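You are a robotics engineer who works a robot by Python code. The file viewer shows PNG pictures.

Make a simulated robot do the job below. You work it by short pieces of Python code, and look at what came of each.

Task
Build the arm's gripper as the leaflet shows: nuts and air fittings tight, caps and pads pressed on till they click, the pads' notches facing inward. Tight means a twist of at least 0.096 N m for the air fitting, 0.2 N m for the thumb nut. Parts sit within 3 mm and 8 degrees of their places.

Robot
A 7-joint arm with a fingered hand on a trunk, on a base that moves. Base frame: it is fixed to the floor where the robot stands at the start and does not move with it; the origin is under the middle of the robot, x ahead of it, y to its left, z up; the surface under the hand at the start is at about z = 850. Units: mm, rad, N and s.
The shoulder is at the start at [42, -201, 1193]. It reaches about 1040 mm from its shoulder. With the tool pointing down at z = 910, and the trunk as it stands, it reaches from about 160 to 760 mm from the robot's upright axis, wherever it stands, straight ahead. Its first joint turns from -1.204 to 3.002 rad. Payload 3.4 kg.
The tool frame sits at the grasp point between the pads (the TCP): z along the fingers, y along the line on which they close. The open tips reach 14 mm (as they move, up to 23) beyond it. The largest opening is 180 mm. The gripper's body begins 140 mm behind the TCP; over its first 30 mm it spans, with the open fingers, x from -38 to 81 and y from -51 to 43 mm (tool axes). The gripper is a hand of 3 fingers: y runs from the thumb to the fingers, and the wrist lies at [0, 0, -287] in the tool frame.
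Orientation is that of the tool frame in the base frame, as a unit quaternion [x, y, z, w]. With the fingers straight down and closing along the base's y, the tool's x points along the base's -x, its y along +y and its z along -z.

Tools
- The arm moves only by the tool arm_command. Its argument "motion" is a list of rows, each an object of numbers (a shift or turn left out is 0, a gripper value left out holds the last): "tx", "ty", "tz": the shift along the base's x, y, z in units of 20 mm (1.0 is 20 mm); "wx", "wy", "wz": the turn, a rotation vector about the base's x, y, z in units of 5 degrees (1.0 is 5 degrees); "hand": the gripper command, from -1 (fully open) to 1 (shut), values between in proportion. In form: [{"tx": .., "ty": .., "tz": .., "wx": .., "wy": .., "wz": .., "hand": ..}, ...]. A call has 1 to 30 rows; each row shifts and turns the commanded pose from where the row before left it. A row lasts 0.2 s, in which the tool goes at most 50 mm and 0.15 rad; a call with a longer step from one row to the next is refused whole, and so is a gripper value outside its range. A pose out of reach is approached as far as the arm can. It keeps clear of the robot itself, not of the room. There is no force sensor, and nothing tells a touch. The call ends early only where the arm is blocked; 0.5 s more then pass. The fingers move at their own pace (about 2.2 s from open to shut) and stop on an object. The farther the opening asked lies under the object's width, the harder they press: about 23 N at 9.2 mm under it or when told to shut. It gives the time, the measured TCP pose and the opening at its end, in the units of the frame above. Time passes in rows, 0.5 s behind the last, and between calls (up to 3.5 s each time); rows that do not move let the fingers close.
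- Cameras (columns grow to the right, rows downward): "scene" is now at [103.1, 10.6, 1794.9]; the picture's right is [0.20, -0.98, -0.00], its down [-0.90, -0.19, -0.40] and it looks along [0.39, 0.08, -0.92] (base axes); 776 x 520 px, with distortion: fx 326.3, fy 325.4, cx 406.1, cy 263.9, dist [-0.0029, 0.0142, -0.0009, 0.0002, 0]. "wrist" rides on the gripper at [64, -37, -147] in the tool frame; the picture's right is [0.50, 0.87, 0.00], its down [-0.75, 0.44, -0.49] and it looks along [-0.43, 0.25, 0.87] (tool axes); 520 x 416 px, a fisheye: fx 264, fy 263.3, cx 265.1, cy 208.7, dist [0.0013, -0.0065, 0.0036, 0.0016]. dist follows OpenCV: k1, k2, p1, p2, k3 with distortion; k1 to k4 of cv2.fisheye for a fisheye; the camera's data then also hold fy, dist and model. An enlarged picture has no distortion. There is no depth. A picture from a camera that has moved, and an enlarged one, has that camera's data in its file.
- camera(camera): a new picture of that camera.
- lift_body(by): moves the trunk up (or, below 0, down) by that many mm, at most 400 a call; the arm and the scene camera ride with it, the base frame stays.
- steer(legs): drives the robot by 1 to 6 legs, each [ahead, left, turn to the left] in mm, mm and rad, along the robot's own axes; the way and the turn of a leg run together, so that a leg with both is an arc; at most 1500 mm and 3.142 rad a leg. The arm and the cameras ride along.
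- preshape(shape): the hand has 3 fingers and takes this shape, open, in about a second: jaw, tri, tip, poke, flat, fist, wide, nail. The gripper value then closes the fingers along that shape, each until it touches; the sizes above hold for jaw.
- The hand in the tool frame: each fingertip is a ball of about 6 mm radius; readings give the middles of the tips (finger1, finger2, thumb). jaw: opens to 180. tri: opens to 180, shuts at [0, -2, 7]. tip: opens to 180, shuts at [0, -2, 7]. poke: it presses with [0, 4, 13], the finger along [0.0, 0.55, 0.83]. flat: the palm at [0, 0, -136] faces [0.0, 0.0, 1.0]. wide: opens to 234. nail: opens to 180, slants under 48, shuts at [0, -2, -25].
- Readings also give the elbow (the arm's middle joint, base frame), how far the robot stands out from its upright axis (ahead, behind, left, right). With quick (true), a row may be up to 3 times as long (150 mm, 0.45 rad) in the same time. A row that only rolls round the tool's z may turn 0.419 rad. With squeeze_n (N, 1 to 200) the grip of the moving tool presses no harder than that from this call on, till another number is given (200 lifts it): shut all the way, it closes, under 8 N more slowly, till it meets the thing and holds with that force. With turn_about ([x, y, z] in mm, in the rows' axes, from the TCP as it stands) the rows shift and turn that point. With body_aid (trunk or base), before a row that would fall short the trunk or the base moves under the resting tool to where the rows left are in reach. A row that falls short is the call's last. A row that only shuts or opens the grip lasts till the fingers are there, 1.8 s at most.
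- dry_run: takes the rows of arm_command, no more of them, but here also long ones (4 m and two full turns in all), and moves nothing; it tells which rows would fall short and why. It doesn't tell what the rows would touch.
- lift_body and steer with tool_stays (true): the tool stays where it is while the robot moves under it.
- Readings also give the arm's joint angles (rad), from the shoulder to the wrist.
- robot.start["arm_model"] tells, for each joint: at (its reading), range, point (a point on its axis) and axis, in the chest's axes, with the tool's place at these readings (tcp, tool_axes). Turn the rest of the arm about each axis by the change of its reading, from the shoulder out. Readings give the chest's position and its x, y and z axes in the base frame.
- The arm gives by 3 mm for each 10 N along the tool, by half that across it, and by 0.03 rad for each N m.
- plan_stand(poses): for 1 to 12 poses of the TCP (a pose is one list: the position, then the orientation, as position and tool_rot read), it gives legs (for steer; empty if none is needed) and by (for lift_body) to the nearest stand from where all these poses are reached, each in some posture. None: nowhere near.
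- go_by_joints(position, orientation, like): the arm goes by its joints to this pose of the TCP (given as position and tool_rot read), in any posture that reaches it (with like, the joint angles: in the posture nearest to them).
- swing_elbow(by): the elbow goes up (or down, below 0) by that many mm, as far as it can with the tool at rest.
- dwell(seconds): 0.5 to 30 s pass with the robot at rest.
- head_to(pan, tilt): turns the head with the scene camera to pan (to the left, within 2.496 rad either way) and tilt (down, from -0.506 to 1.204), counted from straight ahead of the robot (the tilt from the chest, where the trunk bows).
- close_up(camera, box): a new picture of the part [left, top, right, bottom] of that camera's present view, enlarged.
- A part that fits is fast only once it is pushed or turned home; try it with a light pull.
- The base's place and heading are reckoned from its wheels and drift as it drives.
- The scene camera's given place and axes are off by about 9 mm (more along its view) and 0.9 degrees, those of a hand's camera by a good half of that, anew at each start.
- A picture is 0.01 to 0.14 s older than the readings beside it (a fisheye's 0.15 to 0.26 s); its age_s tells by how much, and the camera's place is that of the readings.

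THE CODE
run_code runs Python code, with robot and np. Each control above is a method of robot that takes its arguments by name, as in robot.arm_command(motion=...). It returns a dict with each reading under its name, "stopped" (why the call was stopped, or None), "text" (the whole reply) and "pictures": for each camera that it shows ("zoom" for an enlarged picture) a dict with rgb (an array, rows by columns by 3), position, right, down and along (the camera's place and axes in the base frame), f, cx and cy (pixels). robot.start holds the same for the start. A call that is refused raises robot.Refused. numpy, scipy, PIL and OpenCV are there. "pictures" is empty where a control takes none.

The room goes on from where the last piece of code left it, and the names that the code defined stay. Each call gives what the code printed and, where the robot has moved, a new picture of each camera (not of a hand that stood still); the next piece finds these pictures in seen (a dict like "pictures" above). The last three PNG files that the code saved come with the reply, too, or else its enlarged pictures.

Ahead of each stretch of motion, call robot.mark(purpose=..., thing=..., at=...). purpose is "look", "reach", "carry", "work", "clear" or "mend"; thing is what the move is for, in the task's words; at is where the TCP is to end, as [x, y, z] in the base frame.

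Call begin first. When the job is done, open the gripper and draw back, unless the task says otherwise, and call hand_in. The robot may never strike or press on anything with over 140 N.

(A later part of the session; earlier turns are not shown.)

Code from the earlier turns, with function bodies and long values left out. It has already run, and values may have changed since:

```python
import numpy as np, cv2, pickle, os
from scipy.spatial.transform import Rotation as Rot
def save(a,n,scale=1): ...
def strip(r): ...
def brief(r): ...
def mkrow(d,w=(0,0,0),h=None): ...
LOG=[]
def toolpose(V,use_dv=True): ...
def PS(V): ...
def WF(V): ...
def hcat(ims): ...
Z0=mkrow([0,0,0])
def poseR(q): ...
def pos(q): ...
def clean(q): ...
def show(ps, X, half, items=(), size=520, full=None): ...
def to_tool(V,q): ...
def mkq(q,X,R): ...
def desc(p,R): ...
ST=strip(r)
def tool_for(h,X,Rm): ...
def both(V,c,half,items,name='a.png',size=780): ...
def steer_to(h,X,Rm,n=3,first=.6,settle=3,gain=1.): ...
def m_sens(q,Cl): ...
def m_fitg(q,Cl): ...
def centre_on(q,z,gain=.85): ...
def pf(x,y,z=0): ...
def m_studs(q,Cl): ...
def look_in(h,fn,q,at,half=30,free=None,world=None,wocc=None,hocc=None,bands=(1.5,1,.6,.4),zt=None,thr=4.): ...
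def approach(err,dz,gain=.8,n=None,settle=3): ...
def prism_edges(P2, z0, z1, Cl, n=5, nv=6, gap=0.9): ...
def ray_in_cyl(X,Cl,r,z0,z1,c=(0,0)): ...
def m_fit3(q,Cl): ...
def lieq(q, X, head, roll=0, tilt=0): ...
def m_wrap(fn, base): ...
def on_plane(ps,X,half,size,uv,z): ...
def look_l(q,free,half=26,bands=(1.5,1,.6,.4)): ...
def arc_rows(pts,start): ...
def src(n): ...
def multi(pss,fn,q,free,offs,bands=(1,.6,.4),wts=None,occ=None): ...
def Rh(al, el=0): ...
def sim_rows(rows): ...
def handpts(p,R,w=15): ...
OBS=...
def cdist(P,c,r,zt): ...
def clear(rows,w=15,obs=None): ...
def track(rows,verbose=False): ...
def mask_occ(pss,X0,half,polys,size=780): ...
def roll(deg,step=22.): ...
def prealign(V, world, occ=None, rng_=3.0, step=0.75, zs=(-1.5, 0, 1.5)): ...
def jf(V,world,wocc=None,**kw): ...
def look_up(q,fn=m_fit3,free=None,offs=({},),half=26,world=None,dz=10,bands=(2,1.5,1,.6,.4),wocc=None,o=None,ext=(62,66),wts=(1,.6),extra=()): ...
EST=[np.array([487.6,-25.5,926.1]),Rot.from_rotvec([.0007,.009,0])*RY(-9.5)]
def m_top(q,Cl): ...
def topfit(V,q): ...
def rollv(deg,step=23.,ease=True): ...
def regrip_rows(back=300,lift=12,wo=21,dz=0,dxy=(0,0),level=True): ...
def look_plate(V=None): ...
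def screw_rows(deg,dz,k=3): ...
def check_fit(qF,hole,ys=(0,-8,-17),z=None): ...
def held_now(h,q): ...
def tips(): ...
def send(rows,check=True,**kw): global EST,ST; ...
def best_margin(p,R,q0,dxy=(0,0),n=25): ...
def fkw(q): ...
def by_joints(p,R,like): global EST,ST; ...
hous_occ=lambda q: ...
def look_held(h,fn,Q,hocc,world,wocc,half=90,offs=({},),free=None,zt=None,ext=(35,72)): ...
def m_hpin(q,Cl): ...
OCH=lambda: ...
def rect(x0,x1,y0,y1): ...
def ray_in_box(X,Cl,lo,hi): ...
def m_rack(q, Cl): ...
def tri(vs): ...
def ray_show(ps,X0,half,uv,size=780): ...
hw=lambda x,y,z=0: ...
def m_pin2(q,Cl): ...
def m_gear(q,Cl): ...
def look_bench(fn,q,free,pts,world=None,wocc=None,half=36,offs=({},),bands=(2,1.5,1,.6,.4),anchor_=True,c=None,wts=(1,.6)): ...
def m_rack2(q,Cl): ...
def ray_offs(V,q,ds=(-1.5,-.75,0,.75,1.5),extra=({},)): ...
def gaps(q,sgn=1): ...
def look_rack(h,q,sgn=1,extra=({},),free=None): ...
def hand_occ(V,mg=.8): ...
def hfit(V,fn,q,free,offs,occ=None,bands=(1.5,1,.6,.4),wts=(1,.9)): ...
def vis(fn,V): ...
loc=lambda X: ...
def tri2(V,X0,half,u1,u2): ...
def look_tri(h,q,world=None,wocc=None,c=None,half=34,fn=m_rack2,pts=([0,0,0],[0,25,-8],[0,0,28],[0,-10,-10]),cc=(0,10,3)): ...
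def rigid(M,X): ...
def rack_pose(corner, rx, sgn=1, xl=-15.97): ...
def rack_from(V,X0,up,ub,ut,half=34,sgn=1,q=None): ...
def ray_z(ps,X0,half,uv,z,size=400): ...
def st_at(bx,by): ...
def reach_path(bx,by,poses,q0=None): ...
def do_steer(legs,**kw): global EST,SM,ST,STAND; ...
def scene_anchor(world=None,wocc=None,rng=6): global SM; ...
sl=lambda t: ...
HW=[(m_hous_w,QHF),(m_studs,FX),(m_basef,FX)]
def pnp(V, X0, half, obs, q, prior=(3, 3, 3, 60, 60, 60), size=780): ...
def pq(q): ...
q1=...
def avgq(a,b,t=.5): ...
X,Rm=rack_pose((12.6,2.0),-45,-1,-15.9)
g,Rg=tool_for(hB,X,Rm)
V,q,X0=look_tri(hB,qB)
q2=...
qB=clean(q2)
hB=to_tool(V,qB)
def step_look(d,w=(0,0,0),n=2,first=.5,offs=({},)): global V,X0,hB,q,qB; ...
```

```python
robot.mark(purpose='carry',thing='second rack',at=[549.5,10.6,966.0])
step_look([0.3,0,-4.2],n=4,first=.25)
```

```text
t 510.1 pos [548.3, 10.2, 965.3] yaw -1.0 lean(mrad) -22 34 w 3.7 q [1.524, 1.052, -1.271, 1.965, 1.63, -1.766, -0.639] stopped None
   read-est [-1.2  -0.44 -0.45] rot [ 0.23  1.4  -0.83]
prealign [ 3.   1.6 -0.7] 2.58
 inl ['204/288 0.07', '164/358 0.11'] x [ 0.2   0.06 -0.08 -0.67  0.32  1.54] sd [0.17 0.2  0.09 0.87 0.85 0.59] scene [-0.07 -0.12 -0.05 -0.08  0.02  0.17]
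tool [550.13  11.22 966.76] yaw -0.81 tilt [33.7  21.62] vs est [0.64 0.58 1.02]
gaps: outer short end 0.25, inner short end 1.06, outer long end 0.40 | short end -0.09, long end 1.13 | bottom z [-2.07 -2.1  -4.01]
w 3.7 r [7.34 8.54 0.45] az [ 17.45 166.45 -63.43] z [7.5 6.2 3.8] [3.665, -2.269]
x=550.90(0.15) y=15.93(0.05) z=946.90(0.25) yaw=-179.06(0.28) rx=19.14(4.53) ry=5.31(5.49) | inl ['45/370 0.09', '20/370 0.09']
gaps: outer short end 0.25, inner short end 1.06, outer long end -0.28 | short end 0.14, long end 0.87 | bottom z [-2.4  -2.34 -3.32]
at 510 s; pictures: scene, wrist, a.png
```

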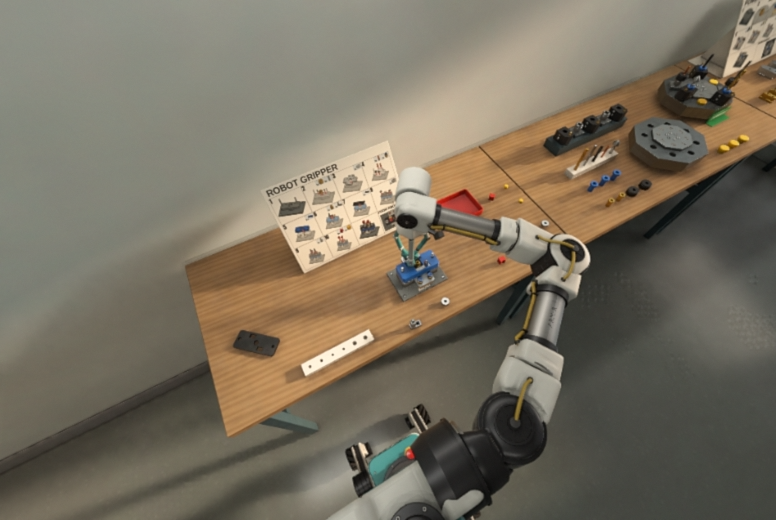

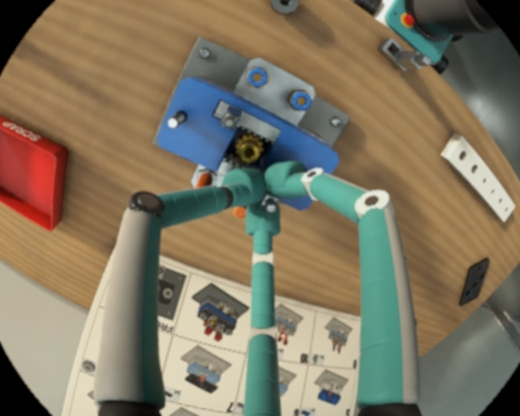

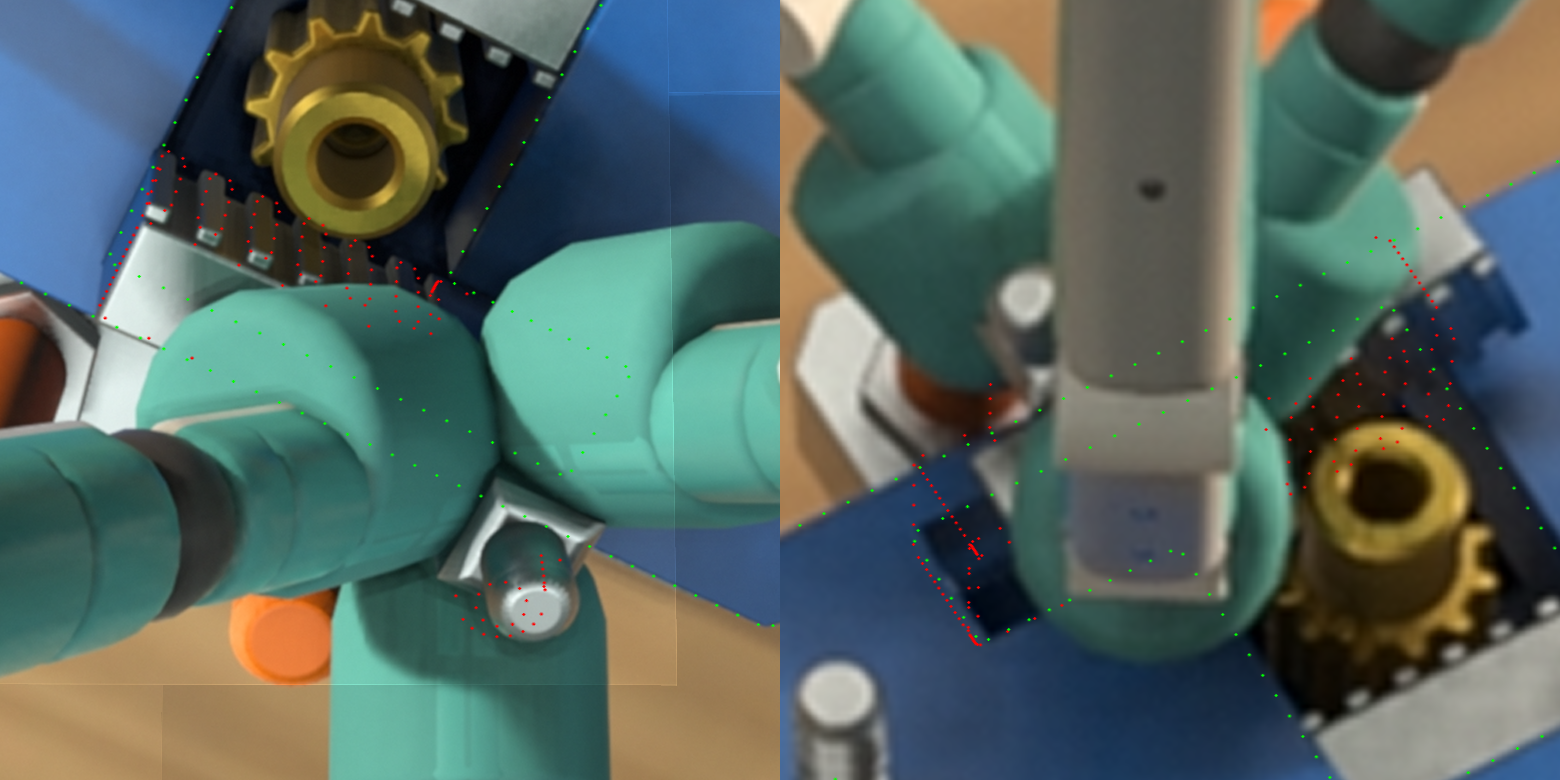

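```python
save(hcat([show(ps,X0,34,[],780,full=f) for ps,f in ((PS(V),WF(V)),(V.get('SS'),None))]),'c.png')
q1=pnp(V,X0,34,[([0,0,31.6],(533,609)),([0,0,31.6],(1023,297)),([-5.78,35.73,0],(101,320)),([3.99,35.73,0],(146,223)),([3.99,35.73,0],(1484,246)),([-5.78,35.73,0],(1427,169)),([-5.78,-12.03,0],(972,458))],q,prior=(10,10,10,300,300,300)); gaps(q1,-1)
both(V,X0,34,[(vis(m_rack2,V),q1),HW[0]]); print(ST['fingertips'])
```

```text
{'x': 548.97, 'y': 12.66, 'z': 948.53, 'yaw': 178.85, 'rx': -251.43, 'ry': 30.99} res [2.89 0.96 2.63 2.02 1.51 1.05 1.07]
gaps: outer short end 2.21, inner short end -0.90, outer long end 3.23 | short end 8.05, long end -5.53 | bottom z [-3.63 -3.34  8.27]
[[7.0, 2.2, 7.5], [-8.3, 2.0, 6.2], [0.2, -0.4, 3.8]]
at 510 s; pictures: c.png, a.png
```

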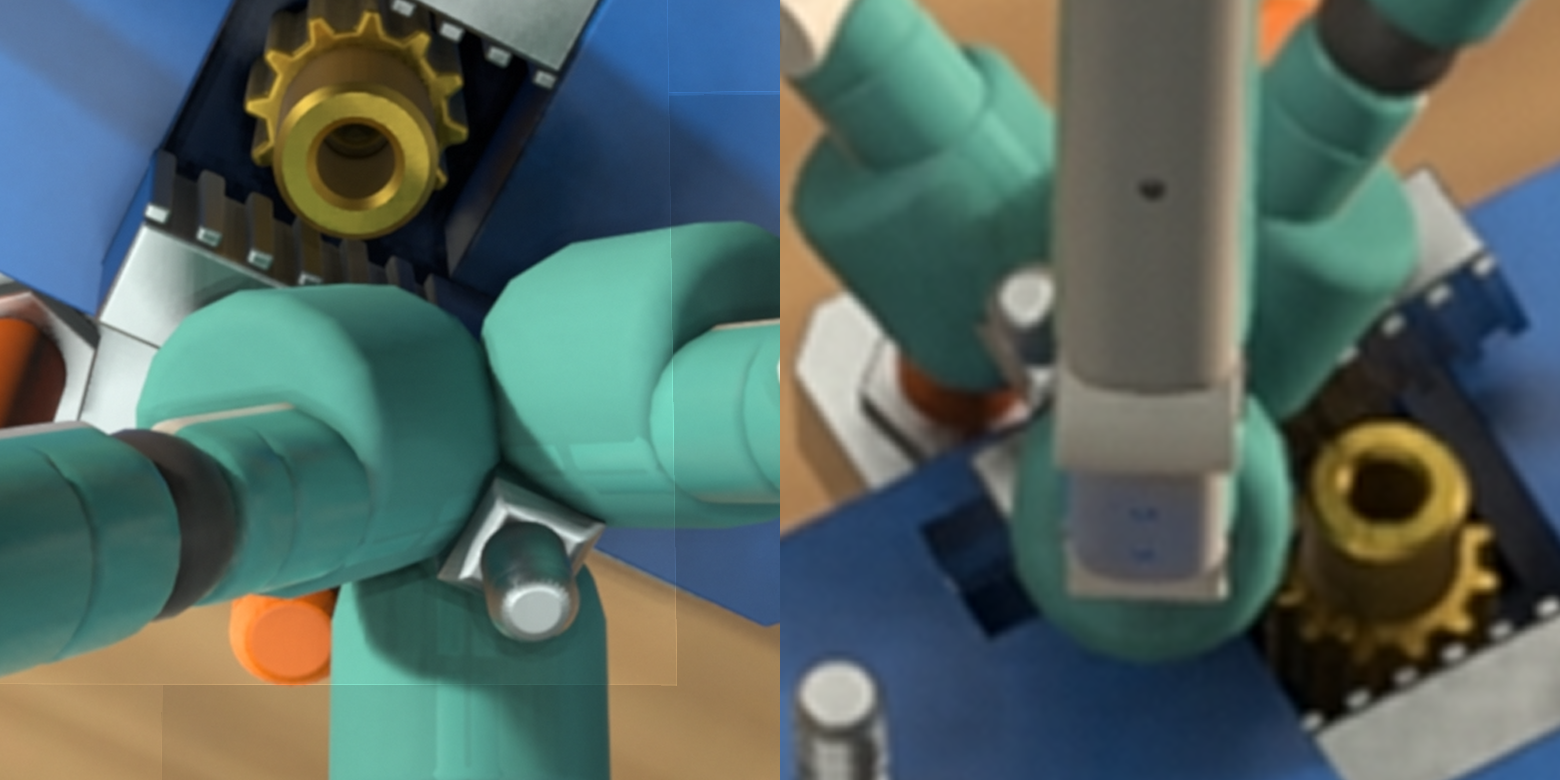

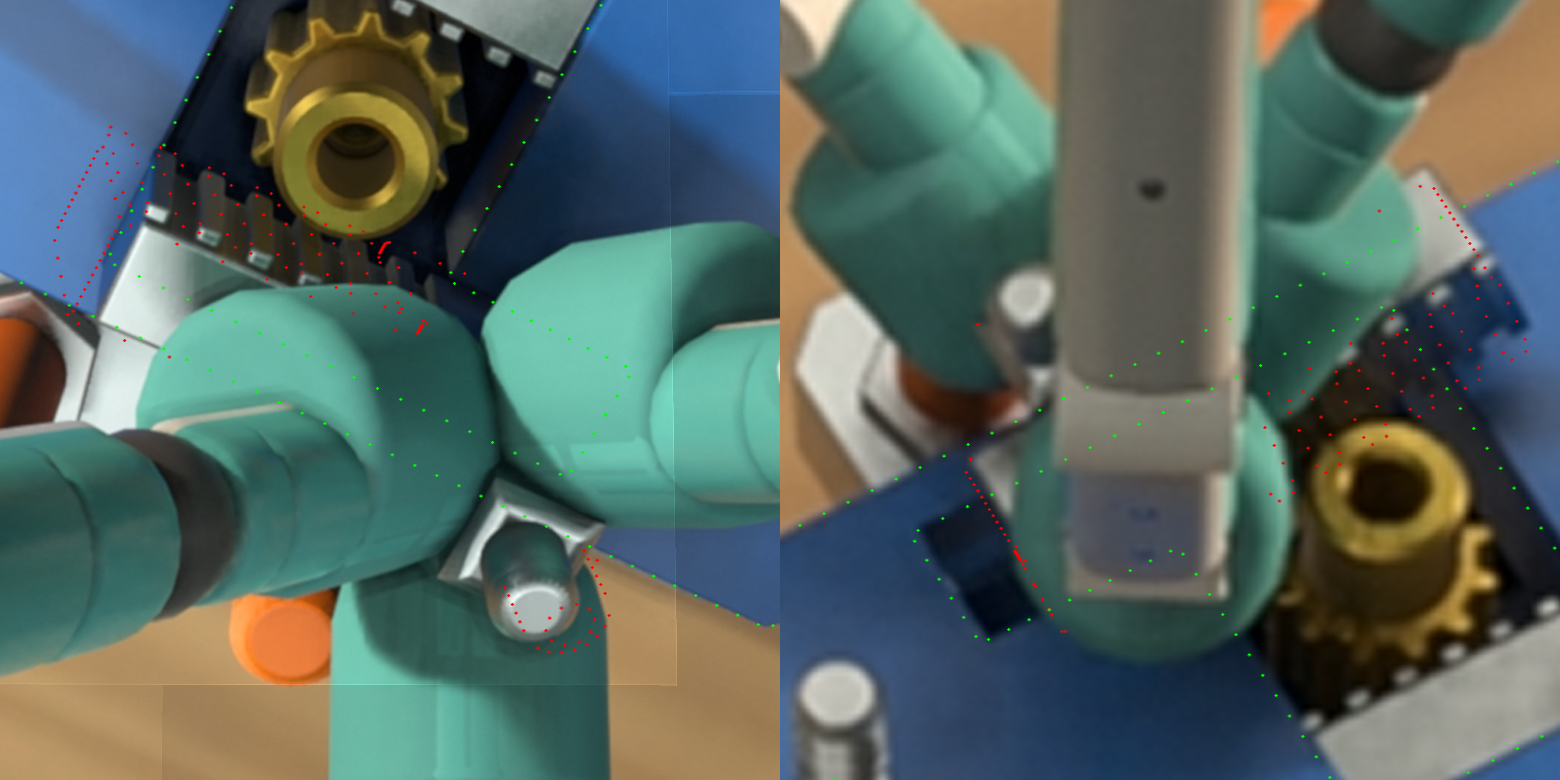

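```python
V,q,X0=look_tri(hB,qB)
save(hcat([show(ps,X0,34,[],780,full=f) for ps,f in ((PS(V),WF(V)),(V.get('SS'),None))]),'c.png')
r=robot.camera(camera='wrist'); print(r['text'][:600]); save(r['pictures']['wrist']['rgb'],'b.png')
```

```text
prealign [ 3.   1.6 -0.7] 2.62
 inl ['200/281 0.07', '170/355 0.11'] x [ 0.24  0.06 -0.11 -0.73  0.49  1.67] sd [0.17 0.2  0.1  0.88 0.86 0.59] scene [ 0.02 -0.04 -0.02 -0.07 -0.    0.17]
tool [550.14  11.21 966.71] yaw -0.81 tilt [33.63 21.79] vs est [ 0.01 -0.   -0.05]
taken
at 510 s; pictures: a.png, c.png, b.png
```

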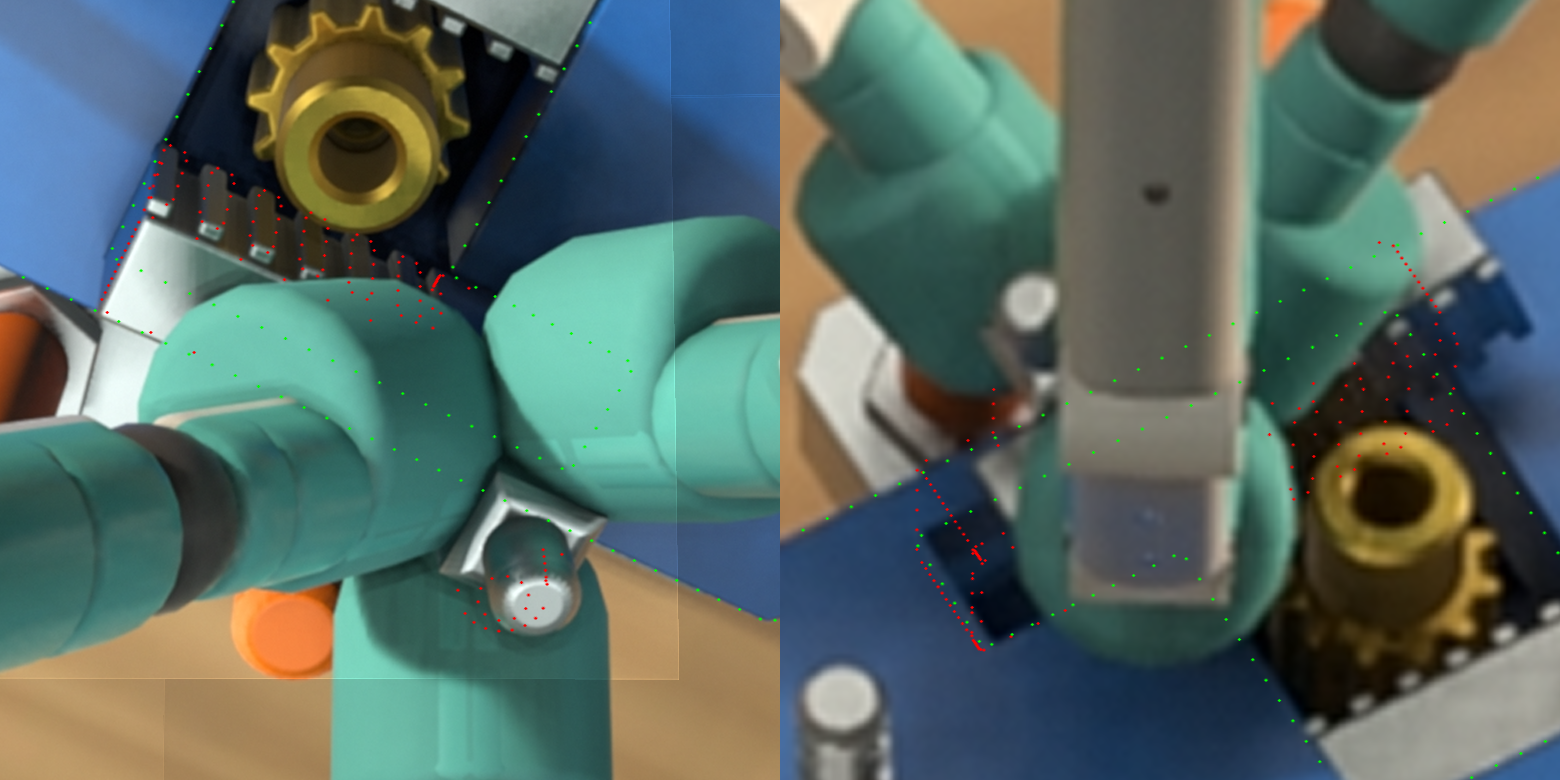

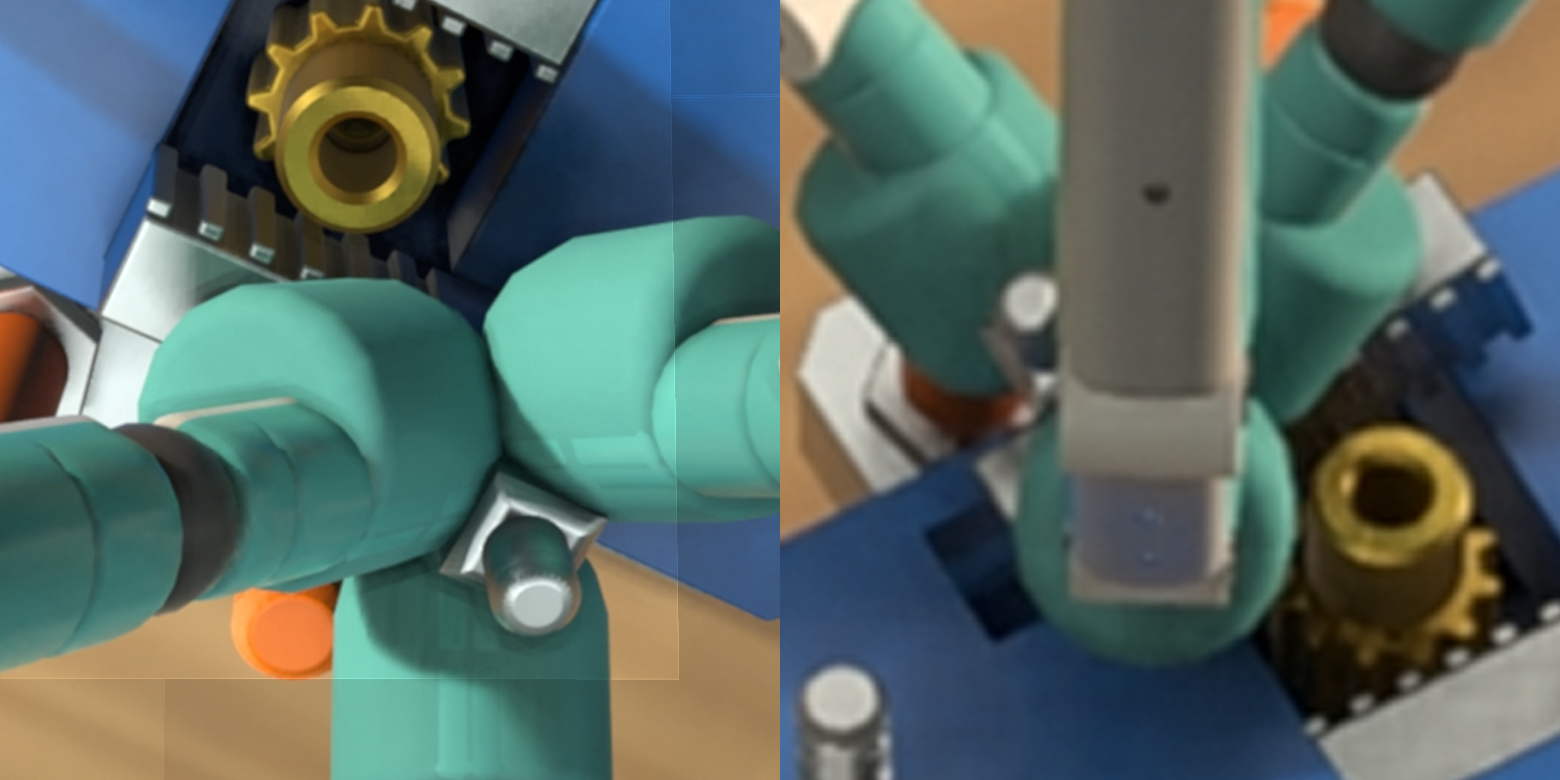

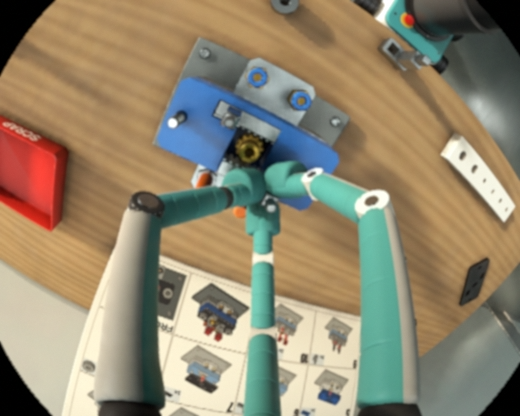

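```python
robot.mark(purpose='mend',thing='second rack',at=[550.,11.,967.])
r=robot.dwell(seconds=1.0); ST=strip(r); LOG.append(ST); brief(r); tips()
V,q,X0=look_tri(hB,qB)
save(hcat([show(ps,X0,45,[],780,full=f) for ps,f in ((PS(V),WF(V)),(V.get('SS'),None))]),'a.png')
```

```text
t 511.1 pos [548.3, 10.7, 965.6] yaw -0.9 lean(mrad) -22 34 w 2.9 q [1.524, 1.052, -1.271, 1.965, 1.63, -1.766, -0.639] stopped None
Traceback (most recent call last):
  File "code285", line 2, in <module>
    r=robot.dwell(seconds=1.0); ST=strip(r); LOG.append(ST); brief(r); tips()
                                                                       ~~~~^^
  File "code213", line 2, in tips
    ft=np.array(ST['fingertips']); print('w',ST['width'],'r',np.hypot(*ft[:,:2].T),'az',np.degrees(np.arctan2(ft[:,1],ft[:,0])),'z',ft[:,2],ST["joints allow a turn about the tool's z of"])
                                                                                                                                            ~~^^^^^^^^^^^^^^^^^^^^^^^^^^^^^^^^^^^^^^^^^^^^^
KeyError: "joints allow a turn about the tool's z of"
at 511 s; pictures: scene, wrist
```

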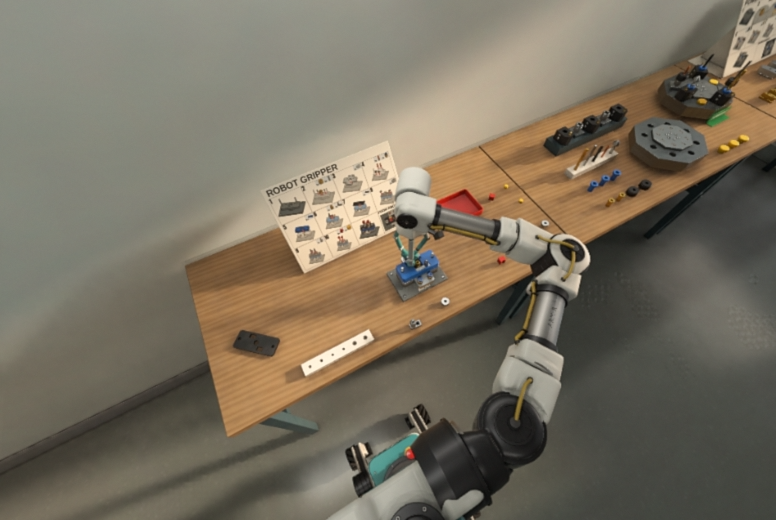

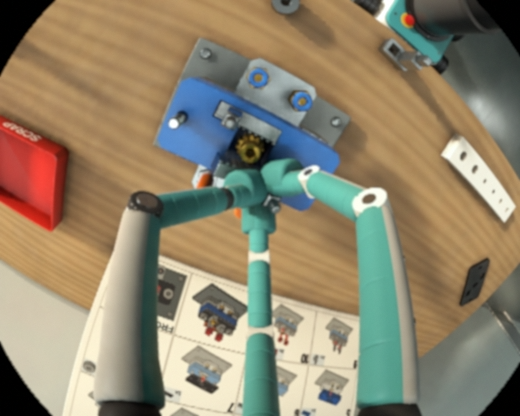

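```python
def tips():
    ft=np.array(ST['fingertips']); print('w',ST['width'],'r',np.hypot(*ft[:,:2].T),'az',np.degrees(np.arctan2(ft[:,1],ft[:,0])),'z',ft[:,2],ST.get("joints allow a turn about the tool's z of"))
tips(); print(ST['fingertips'])
V,q,X0=look_tri(hB,qB)
save(hcat([show(ps,X0,45,[],780,full=f) for ps,f in ((PS(V),WF(V)),(V.get('SS'),None))]),'a.png')
```

```text
w 2.9 r [7.34 8.05 0.45] az [ 17.45 165.62 -63.43] z [7.5 7.1 3.8] None
[[7.0, 2.2, 7.5], [-7.8, 2.0, 7.1], [0.2, -0.4, 3.8]]
prealign [ 3.    0.55 -1.4 ] 2.47
 inl ['190/253 0.07', '168/345 0.11'] x [ 0.29  0.01  0.02 -0.34  0.8   2.43] sd [0.18 0.23 0.1  1.03 0.92 0.64] scene [-0.04 -0.01 -0.   -0.05  0.03  0.13]
tool [550.1   10.69 966.39] yaw -0.72 tilt [34.19 21.42] vs est [-0.05 -0.52 -0.32]
at 511 s; pictures: a.png
```

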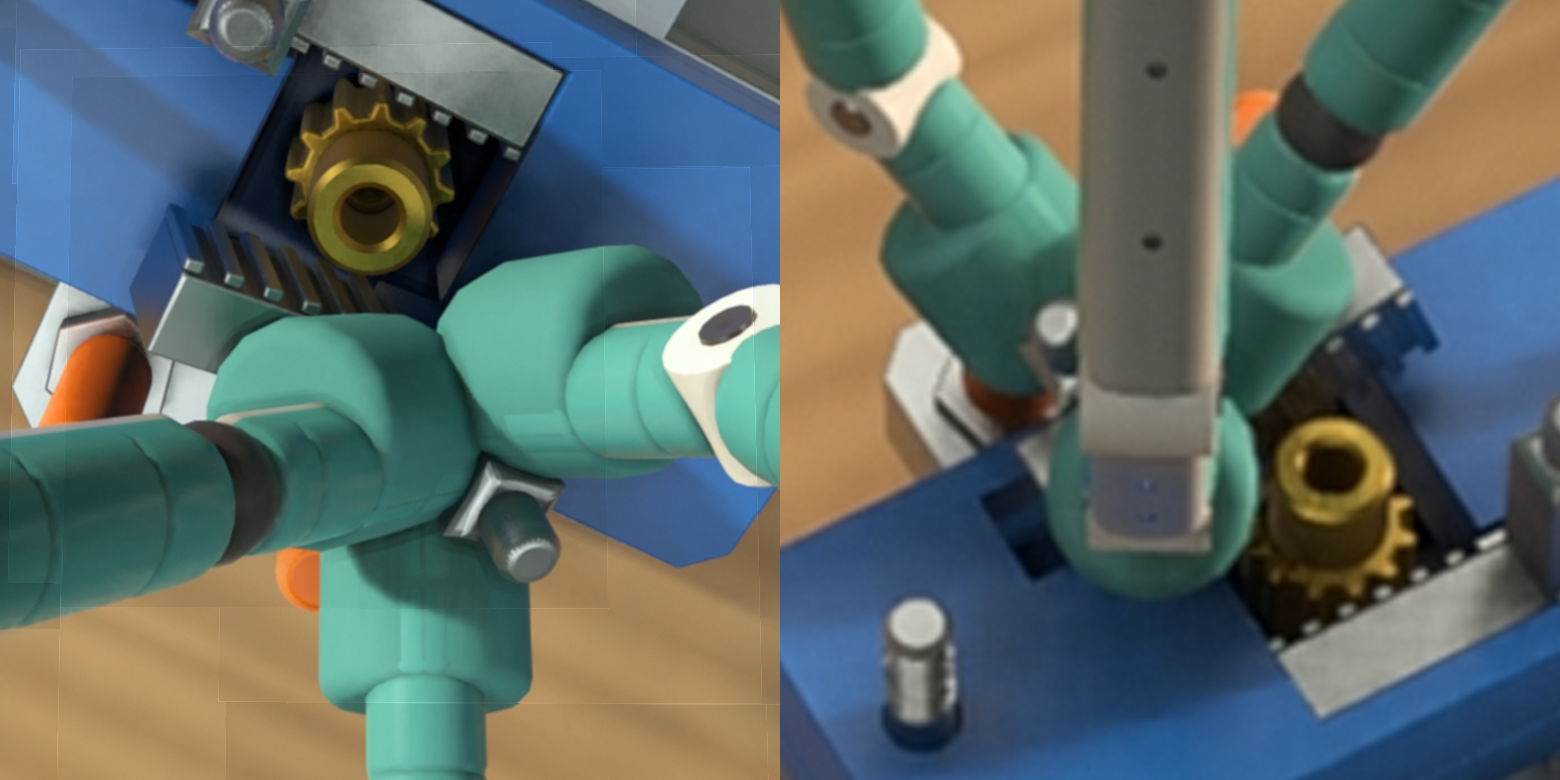

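```python
q1=pnp(V,X0,45,[([0,0,31.6],(533,560)),([0,0,31.6],(1056,324)),([-5.78,35.73,0],(149,348)),([3.99,35.73,0],(185,272)),([3.99,35.73,0],(1403,285)),([-5.78,35.73,0],(1360,226)),([-5.78,-12.03,0],(1018,441))],q,prior=(10,10,10,300,300,300)); gaps(q1,-1)
q2=multi([PS(V),V['SS']],m_rack2,q1,dict(x=.6,y=.8,z=.6,yaw=1,rx=25,ry=20),[{}],bands=(.8,.5,.35),wts=[1,.8]); gaps(q2,-1)
both(V,X0,45,[(m_rack2,q2),HW[0]])
p,R=toolpose(V); print('balls in rack frame',[np.round(poseR(q2).T@(p+R@f-pos(q2)),1) for f in np.array(ST['fingertips'])]); print(to_tool(V,q2))
```

```text
{'x': 550.03, 'y': 11.9, 'z': 947.88, 'yaw': 179.22, 'rx': -293.56, 'ry': -9.67} res [0.32 0.12 0.48 0.18 0.21 0.41 0.7 ]
gaps: outer short end 0.57, inner short end 0.74, outer long end 1.53 | short end 9.49, long end -6.44 | bottom z [-4.37 -4.53  9.44]
x=549.78(0.11) y=12.26(0.04) z=947.89(0.22) yaw=180.24(0.19) rx=-283.27(3.88) ry=0.03(3.76) | inl ['104/370 0.08', '28/370 0.11']
gaps: outer short end 1.19, inner short end 0.12, outer long end 1.23 | short end 8.86, long end -5.95 | bottom z [-4.37 -4.36  8.97]
balls in rack frame [array([ 6.8,  2.2, 11.1]), array([-8. ,  2.6, 11. ]), array([-0. ,  5.9, 13.6])]
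(array([-0.07,  0.94, 18.54]), array([[ 1.  , -0.01,  0.02],
       [-0.02, -0.95,  0.31],
       [ 0.02, -0.31, -0.95]]))
at 511 s; pictures: a.png
```

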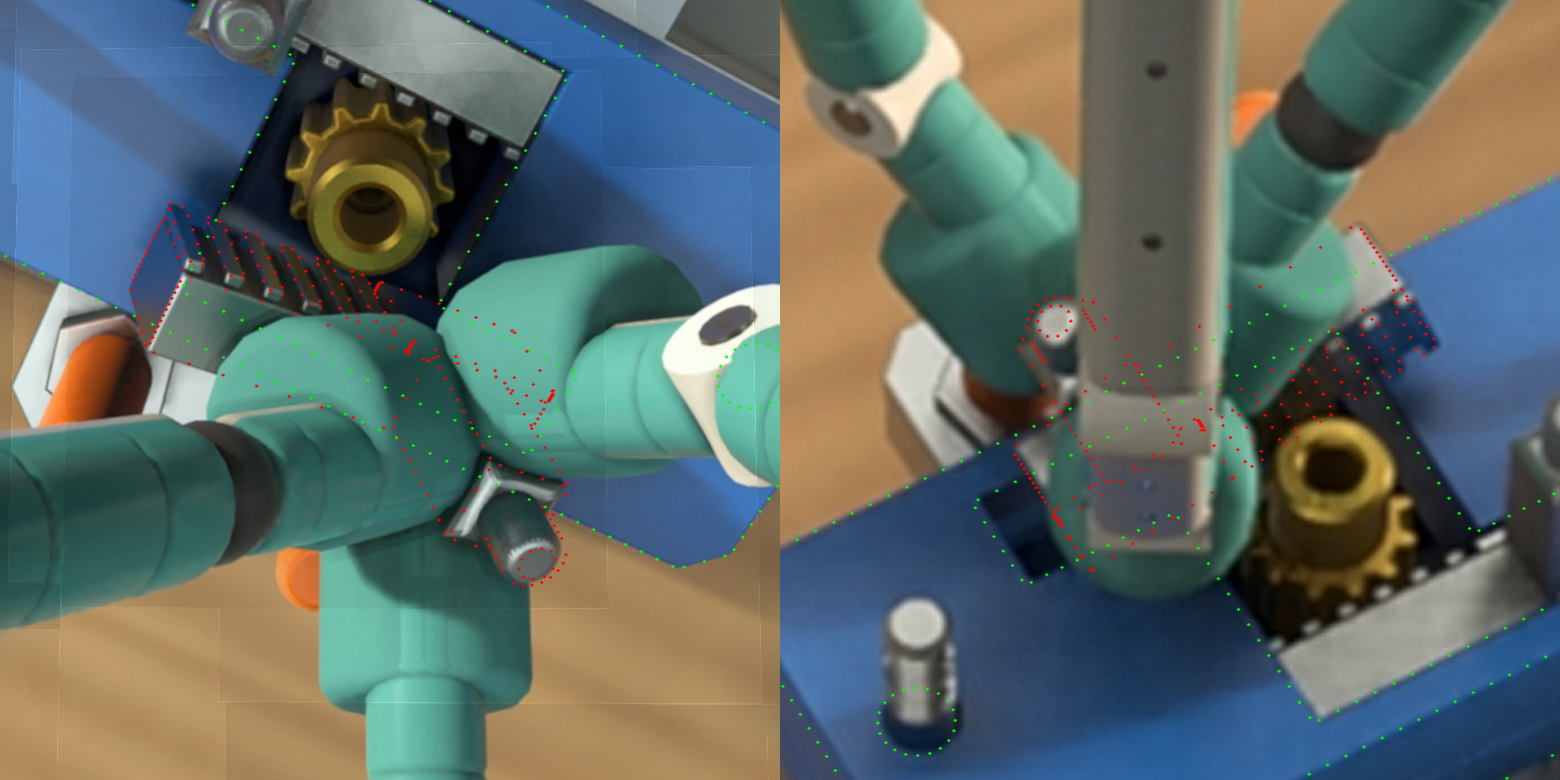

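```python
qB=avgq(q1,q2,.7); hB=to_tool(V,qB)
X,Rm=rack_pose((12.0,3.5),-80,-1,-16.1); g,Rg=tool_for(hB,X,Rm); print(desc(g,Rg),g-EST[0])
rv=(Rg*EST[1].inv()).as_rotvec(); ts=[0.05,.2,.45,.72,.92,1]; up=[3.5,5.5,4,2,.6,0]
rows=[]; pa,Ra=EST[0].copy(),EST[1]
for t,u in zip(ts,up):
    p=EST[0]+(g-EST[0])*t+[0,0,u]; R=Rot.from_rotvec(rv*t)*EST[1]; rows.append(mkrow(p-pa,(R*Ra.inv()).as_rotvec())); pa,Ra=p,R
    gaps(mkq(qB,p+R.apply(hB[0]),R.as_matrix()@hB[1]),-1)
print(track(rows),clear(rows,4,{k:OBS[k] for k in ('studL','studR','sensL','sensR')})); print(robot.dry_run(motion=rows)['text'][:200])
```

```text
[550.76   8.51 972.56] yaw -0.12 tilt [400.29  27.41] [ 0.66 -2.18  6.17]
gaps: outer short end 0.97, inner short end 0.34, outer long end 1.28 | short end 8.49, long end -5.78 | bottom z [-0.4  -0.44 12.25]
gaps: outer short end 0.90, inner short end 0.41, outer long end 1.15 | short end 6.84, long end -4.76 | bottom z [ 3.09  3.06 13.19]
gaps: outer short end 0.78, inner short end 0.53, outer long end 0.95 | short end 4.16, long end -2.81 | bottom z [ 4.32  4.3  10.1 ]
gaps: outer short end 0.65, inner short end 0.66, outer long end 0.73 | short end 1.41, long end -0.40 | bottom z [5.59 5.58 6.66]
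gaps: outer short end 0.56, inner short end 0.75, outer long end 0.58 | short end -0.52, long end 1.58 | bottom z [6.82 6.81 4.4 ]
gaps: outer short end 0.52, inner short end 0.79, outer long end 0.52 | short end -1.26, long end 2.41 | bottom z [7.32 7.32 3.5 ]
(np.float64(0.25), np.float64(0.07), array([ 1.44,  1.16, -1.17,  1.82,  1.88, -1.58, -0.89])) {'studL': 21, 'studR': 28, 'sensL': 17, 'sensR': 28}
every row is in reach
fingertips at the last pose, as now bent (base frame): [[542.0, 12.0, 966.0], [557.0, 12.0, 966.0], [549.0, 8.0, 968.0]]
at 511 s; pictures: scene, wrist
```

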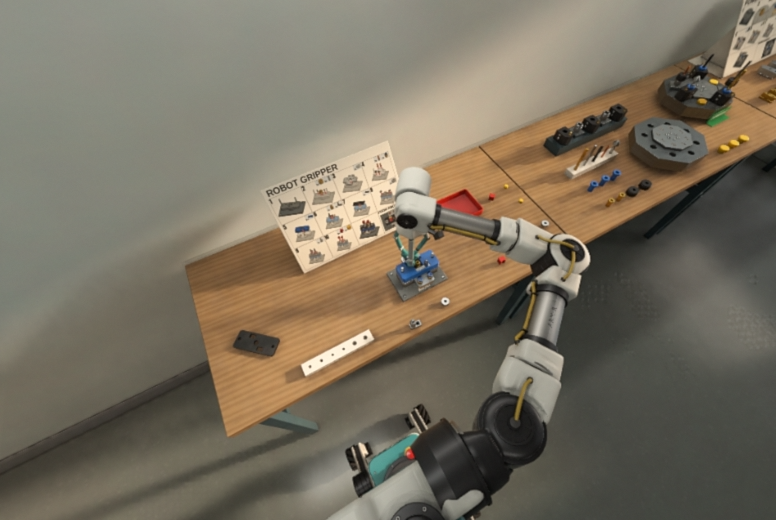

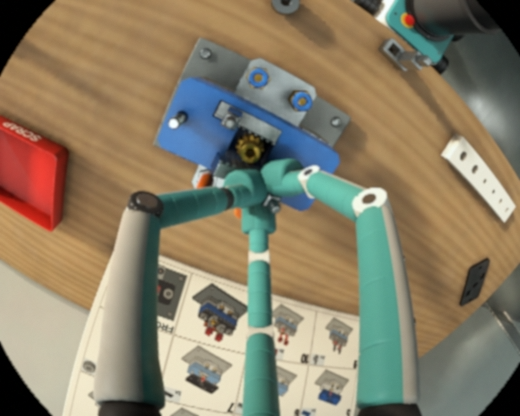

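```python
robot.mark(purpose='mend',thing='second rack',at=[float(v) for v in g])
send(rows+[Z0]*3); tips()
V,q,X0=look_tri(hB,qB); gaps(q,-1)
q2=multi([PS(V),V['SS']],m_rack2,q,dict(x=.8,y=.8,z=.8,yaw=1,rx=25,ry=20),[dict(rx=a,y=a*.012) for a in (-15,0,15)],bands=(.8,.5,.35),wts=[1,.8]); gaps(q2,-1)
both(V,X0,34,[(m_rack2,q2),HW[0]])
```

```text
t 513.0 pos [549.3, 8.1, 972.4] yaw -0.5 lean(mrad) -26 392 w 2.9 q [1.431, 1.178, -1.154, 1.841, 1.885, -1.581, -0.874] stopped None
   read-est [-1.46 -0.41 -0.16] rot [ 2.26  1.52 -5.76]
w 2.9 r [7.21 8.05 0.45] az [  3.18 165.62 -63.43] z [7.2 7.1 3.8] [3.84, -2.094]
prealign [ 0.55  1.6  -0.7 ] 2.42
 inl ['170/281 0.10', '157/351 0.11'] x [-0.05  0.45  0.01 -1.87 -0.32  0.64] sd [0.18 0.18 0.13 0.74 0.81 0.68] scene [ 0.12 -0.08 -0.02 -0.07  0.04  0.17]
tool [550.22   8.78 972.59] yaw -0.51 tilt [403.34  24.85] vs est [-0.53  0.27  0.03]
gaps: outer short end 0.91, inner short end 0.40, outer long end 1.23 | short end -1.58, long end 2.74 | bottom z [7.41 7.41 3.46]
x=549.67(0.07) y=16.86(0.05) z=955.56(0.10) yaw=180.18(0.17) rx=74.28(3.31) ry=-3.43(3.28) | inl ['119/370 0.09', '38/370 0.10']
gaps: outer short end 1.18, inner short end 0.13, outer long end 1.27 | short end -1.52, long end 2.65 | bottom z [7.01 6.97 3.47]
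at 513 s; pictures: scene, wrist, a.png
```

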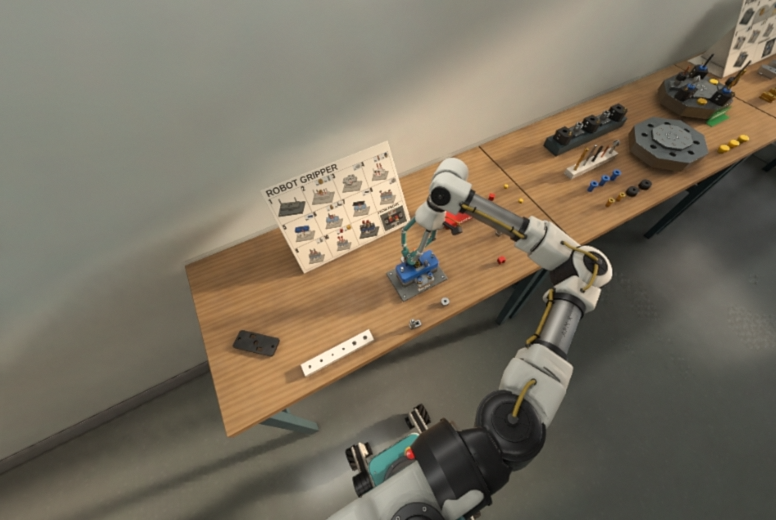

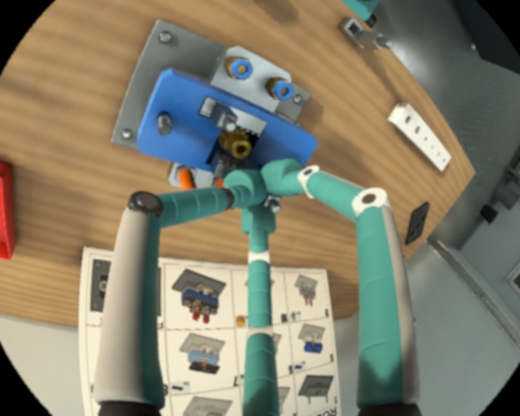

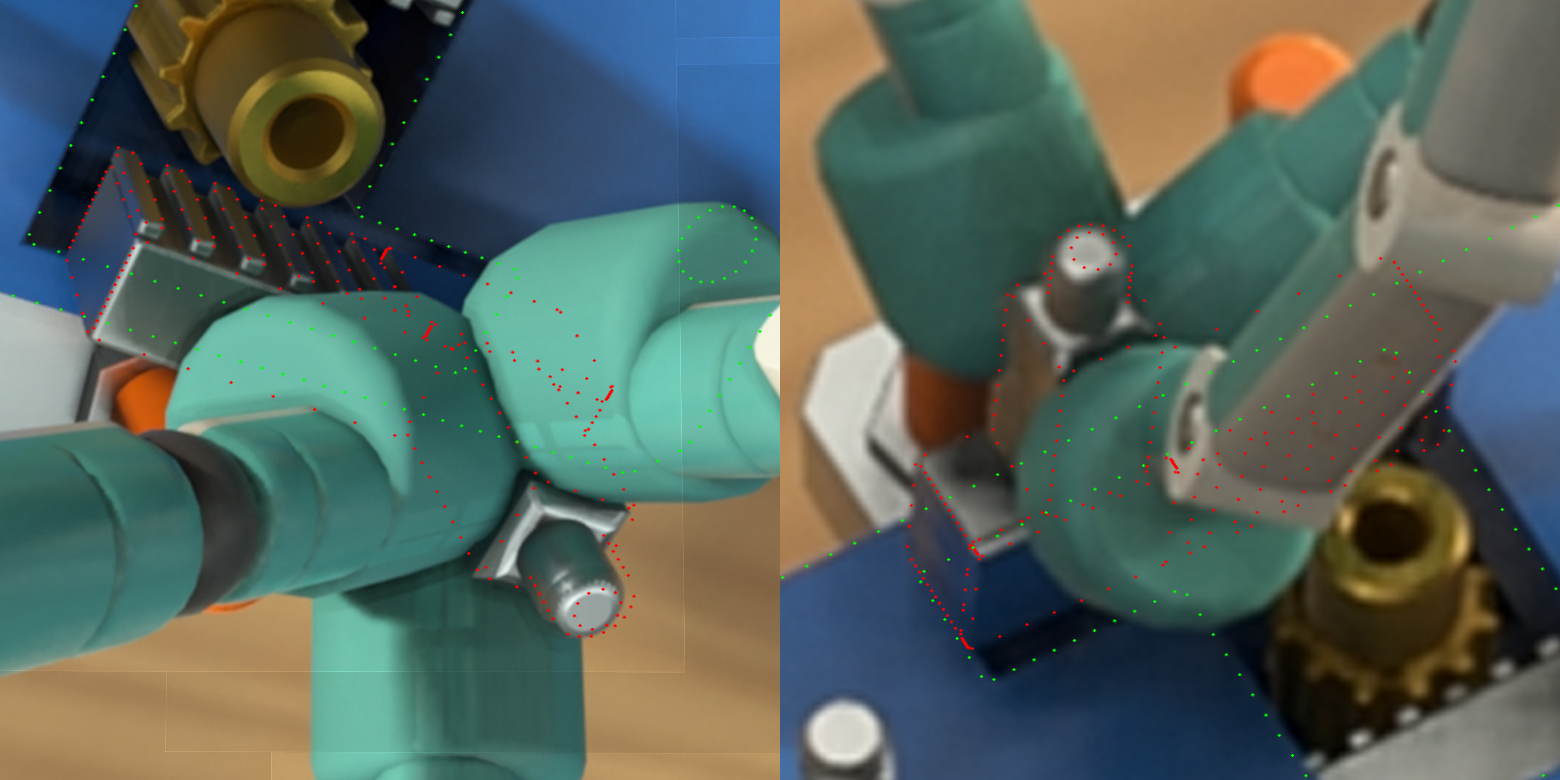

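```python
qB=clean(q2); hB=to_tool(V,qB)
def step_look(d,w=(0,0,0),n=2,first=.5,offs=({},)):
    global V,q,X0,qB,hB
    wl=np.r_[np.ones(max(1,int(np.ceil(n*first)))),np.zeros(n)][:n]; wl/=wl.sum(); d=np.array(d,float)
    send([mkrow([d[0]*a,d[1]*a,d[2]/n],np.array(w)*a*1e-3) for a in wl]+[Z0]*3)
    V,q,X0=look_tri(hB,qB); gaps(q,-1); tips()
    q2=multi([PS(V),V['SS']],m_rack2,q,dict(x=.6,y=.8,z=.6,yaw=1,rx=25,ry=20),[dict(rx=a,y=a*.012) for a in (-15,0,15)],bands=(.8,.5,.35),wts=[1,.8]); gaps(q2,-1)
    both(V,X0,34,[(m_rack2,q2),HW[0]]); qB=clean(q2); hB=to_tool(V,qB)
robot.mark(purpose='carry',thing='second rack',at=[550.6,8.4,966.8])
step_look([0.4,-0.4,-5.8],n=3,first=.33)
```

```text
t 514.3 pos [548.6, 7.1, 967.0] yaw -0.5 lean(mrad) -26 392 w 3.1 q [1.422, 1.178, -1.155, 1.84, 1.878, -1.573, -0.88] stopped None
   read-est [-2.02 -1.28  0.21] rot [-0.61  1.35  1.02]
prealign [1.25 2.65 0.  ] 2.58
 inl ['188/278 0.09', '158/350 0.10'] x [-0.11 -0.06  0.42 -0.44 -0.18  0.86] sd [0.19 0.15 0.13 0.63 0.91 0.75] scene [-0.   -0.02 -0.01 -0.06  0.02  0.16]
tool [550.96   8.16 967.84] yaw -0.59 tilt [403.36  25.24] vs est [ 0.34 -0.22  1.05]
gaps: outer short end 0.45, inner short end 0.86, outer long end 0.60 | short end -0.89, long end 2.02 | bottom z [ 2.26  2.23 -1.28]
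w 3.1 r [7.21 8.05 0.45] az [  3.18 165.62 -63.43] z [7.2 7.1 3.8] [3.84, -2.094]
x=550.08(0.07) y=16.32(0.04) z=950.53(0.09) yaw=-179.95(0.17) rx=70.31(2.94) ry=12.11(3.38) | inl ['110/370 0.08', '60/370 0.11']
gaps: outer short end 0.98, inner short end 0.33, outer long end 1.20 | short end -0.92, long end 2.04 | bottom z [ 1.84  1.98 -1.51]
at 514 s; pictures: scene, wrist, a.png
```

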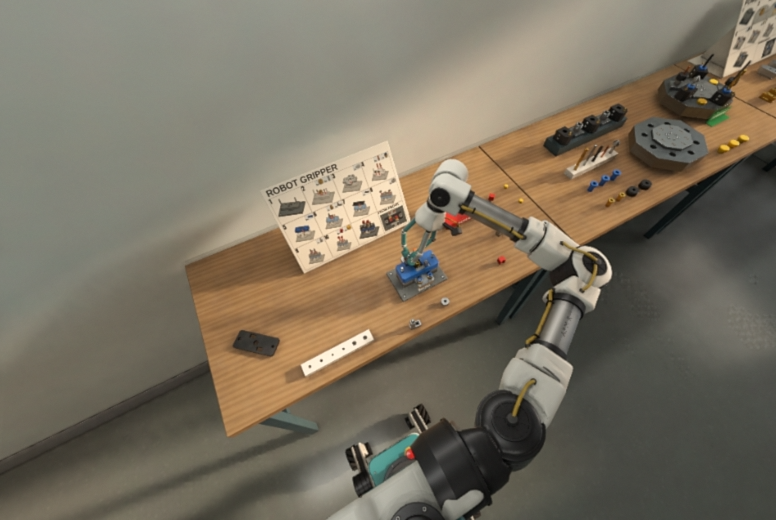

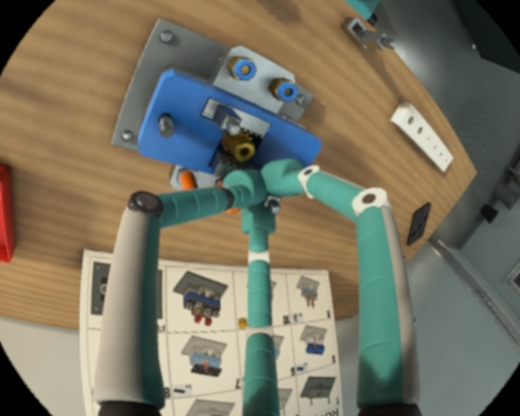

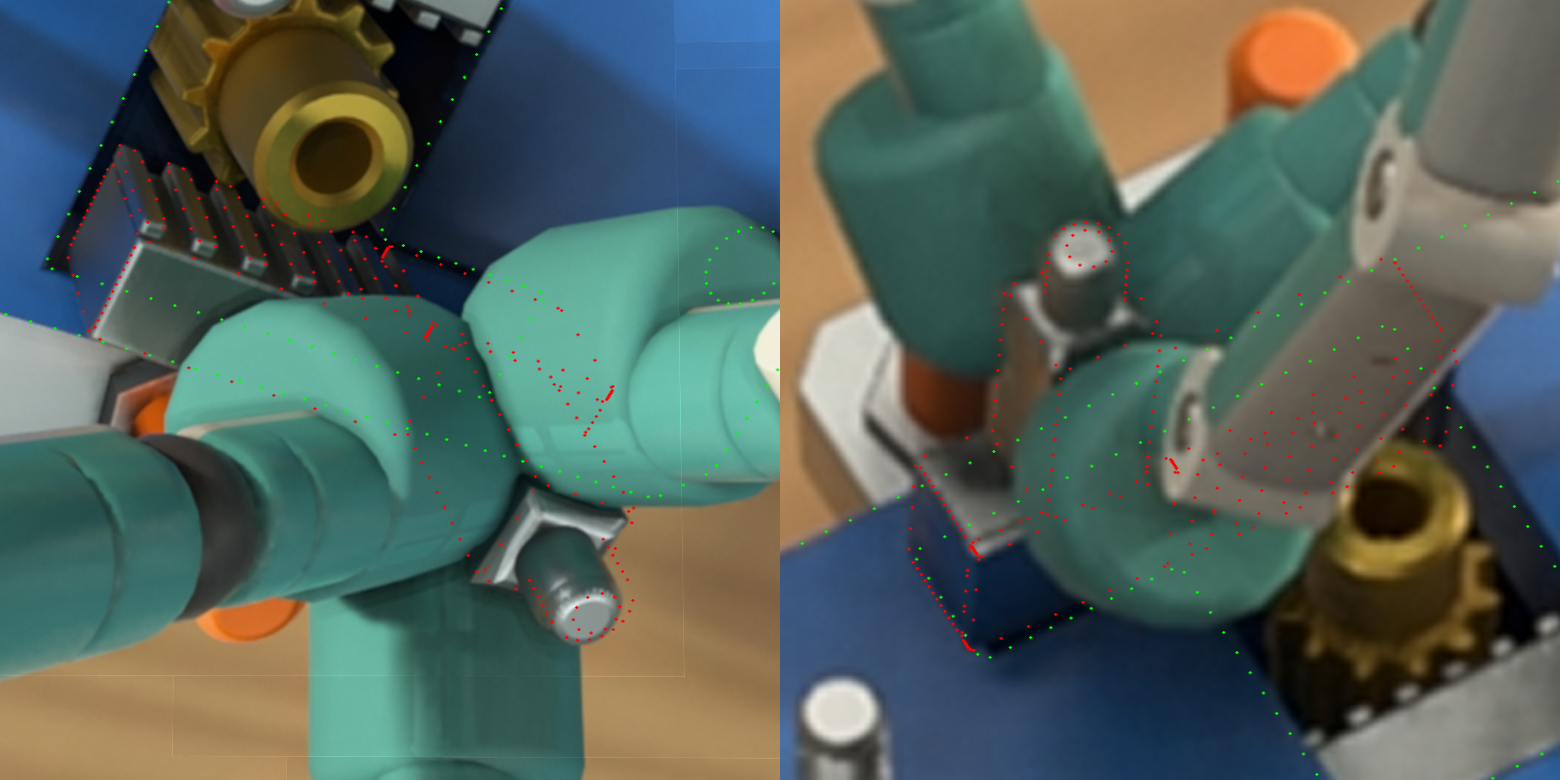

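```python
robot.mark(purpose='carry',thing='second rack',at=[551.1,6.8,966.2])
step_look([0.2,-1.4,-1.6],n=2,first=1)
```

```text
t 515.4 pos [548.4, 6.9, 965.3] yaw -0.5 lean(mrad) -26 394 w 3.1 q [1.421, 1.178, -1.155, 1.836, 1.878, -1.573, -0.883] stopped None
   read-est [-2.76  0.14 -0.94] rot [1.77 0.47 2.15]
prealign [1.95 2.65 0.  ] 2.46
 inl ['200/286 0.10', '147/349 0.11'] x [ 0.18  0.16 -0.43 -1.01 -0.78  2.24] sd [0.19 0.16 0.12 0.78 0.93 0.76] scene [ 0.02  0.09 -0.01 -0.05 -0.    0.12]
tool [550.99   7.29 966.7 ] yaw -0.44 tilt [404.73  25.08] vs est [-0.18  0.53  0.45]
gaps: outer short end 0.97, inner short end 0.34, outer long end 1.08 | short end -0.11, long end 1.23 | bottom z [ 0.73  0.86 -2.69]
w 3.1 r [7.21 8.05 0.45] az [  3.18 165.62 -63.43] z [7.2 7.1 3.8] [3.84, -2.094]
x=550.10(0.06) y=15.69(0.05) z=949.81(0.11) yaw=-180.07(0.16) rx=115.15(2.74) ry=-4.69(2.99) | inl ['109/370 0.08', '46/370 0.10']
gaps: outer short end 0.68, inner short end 0.63, outer long end 0.98 | short end -0.89, long end 2.21 | bottom z [ 1.82  1.77 -3.67]
at 515 s; pictures: scene, wrist, a.png
```

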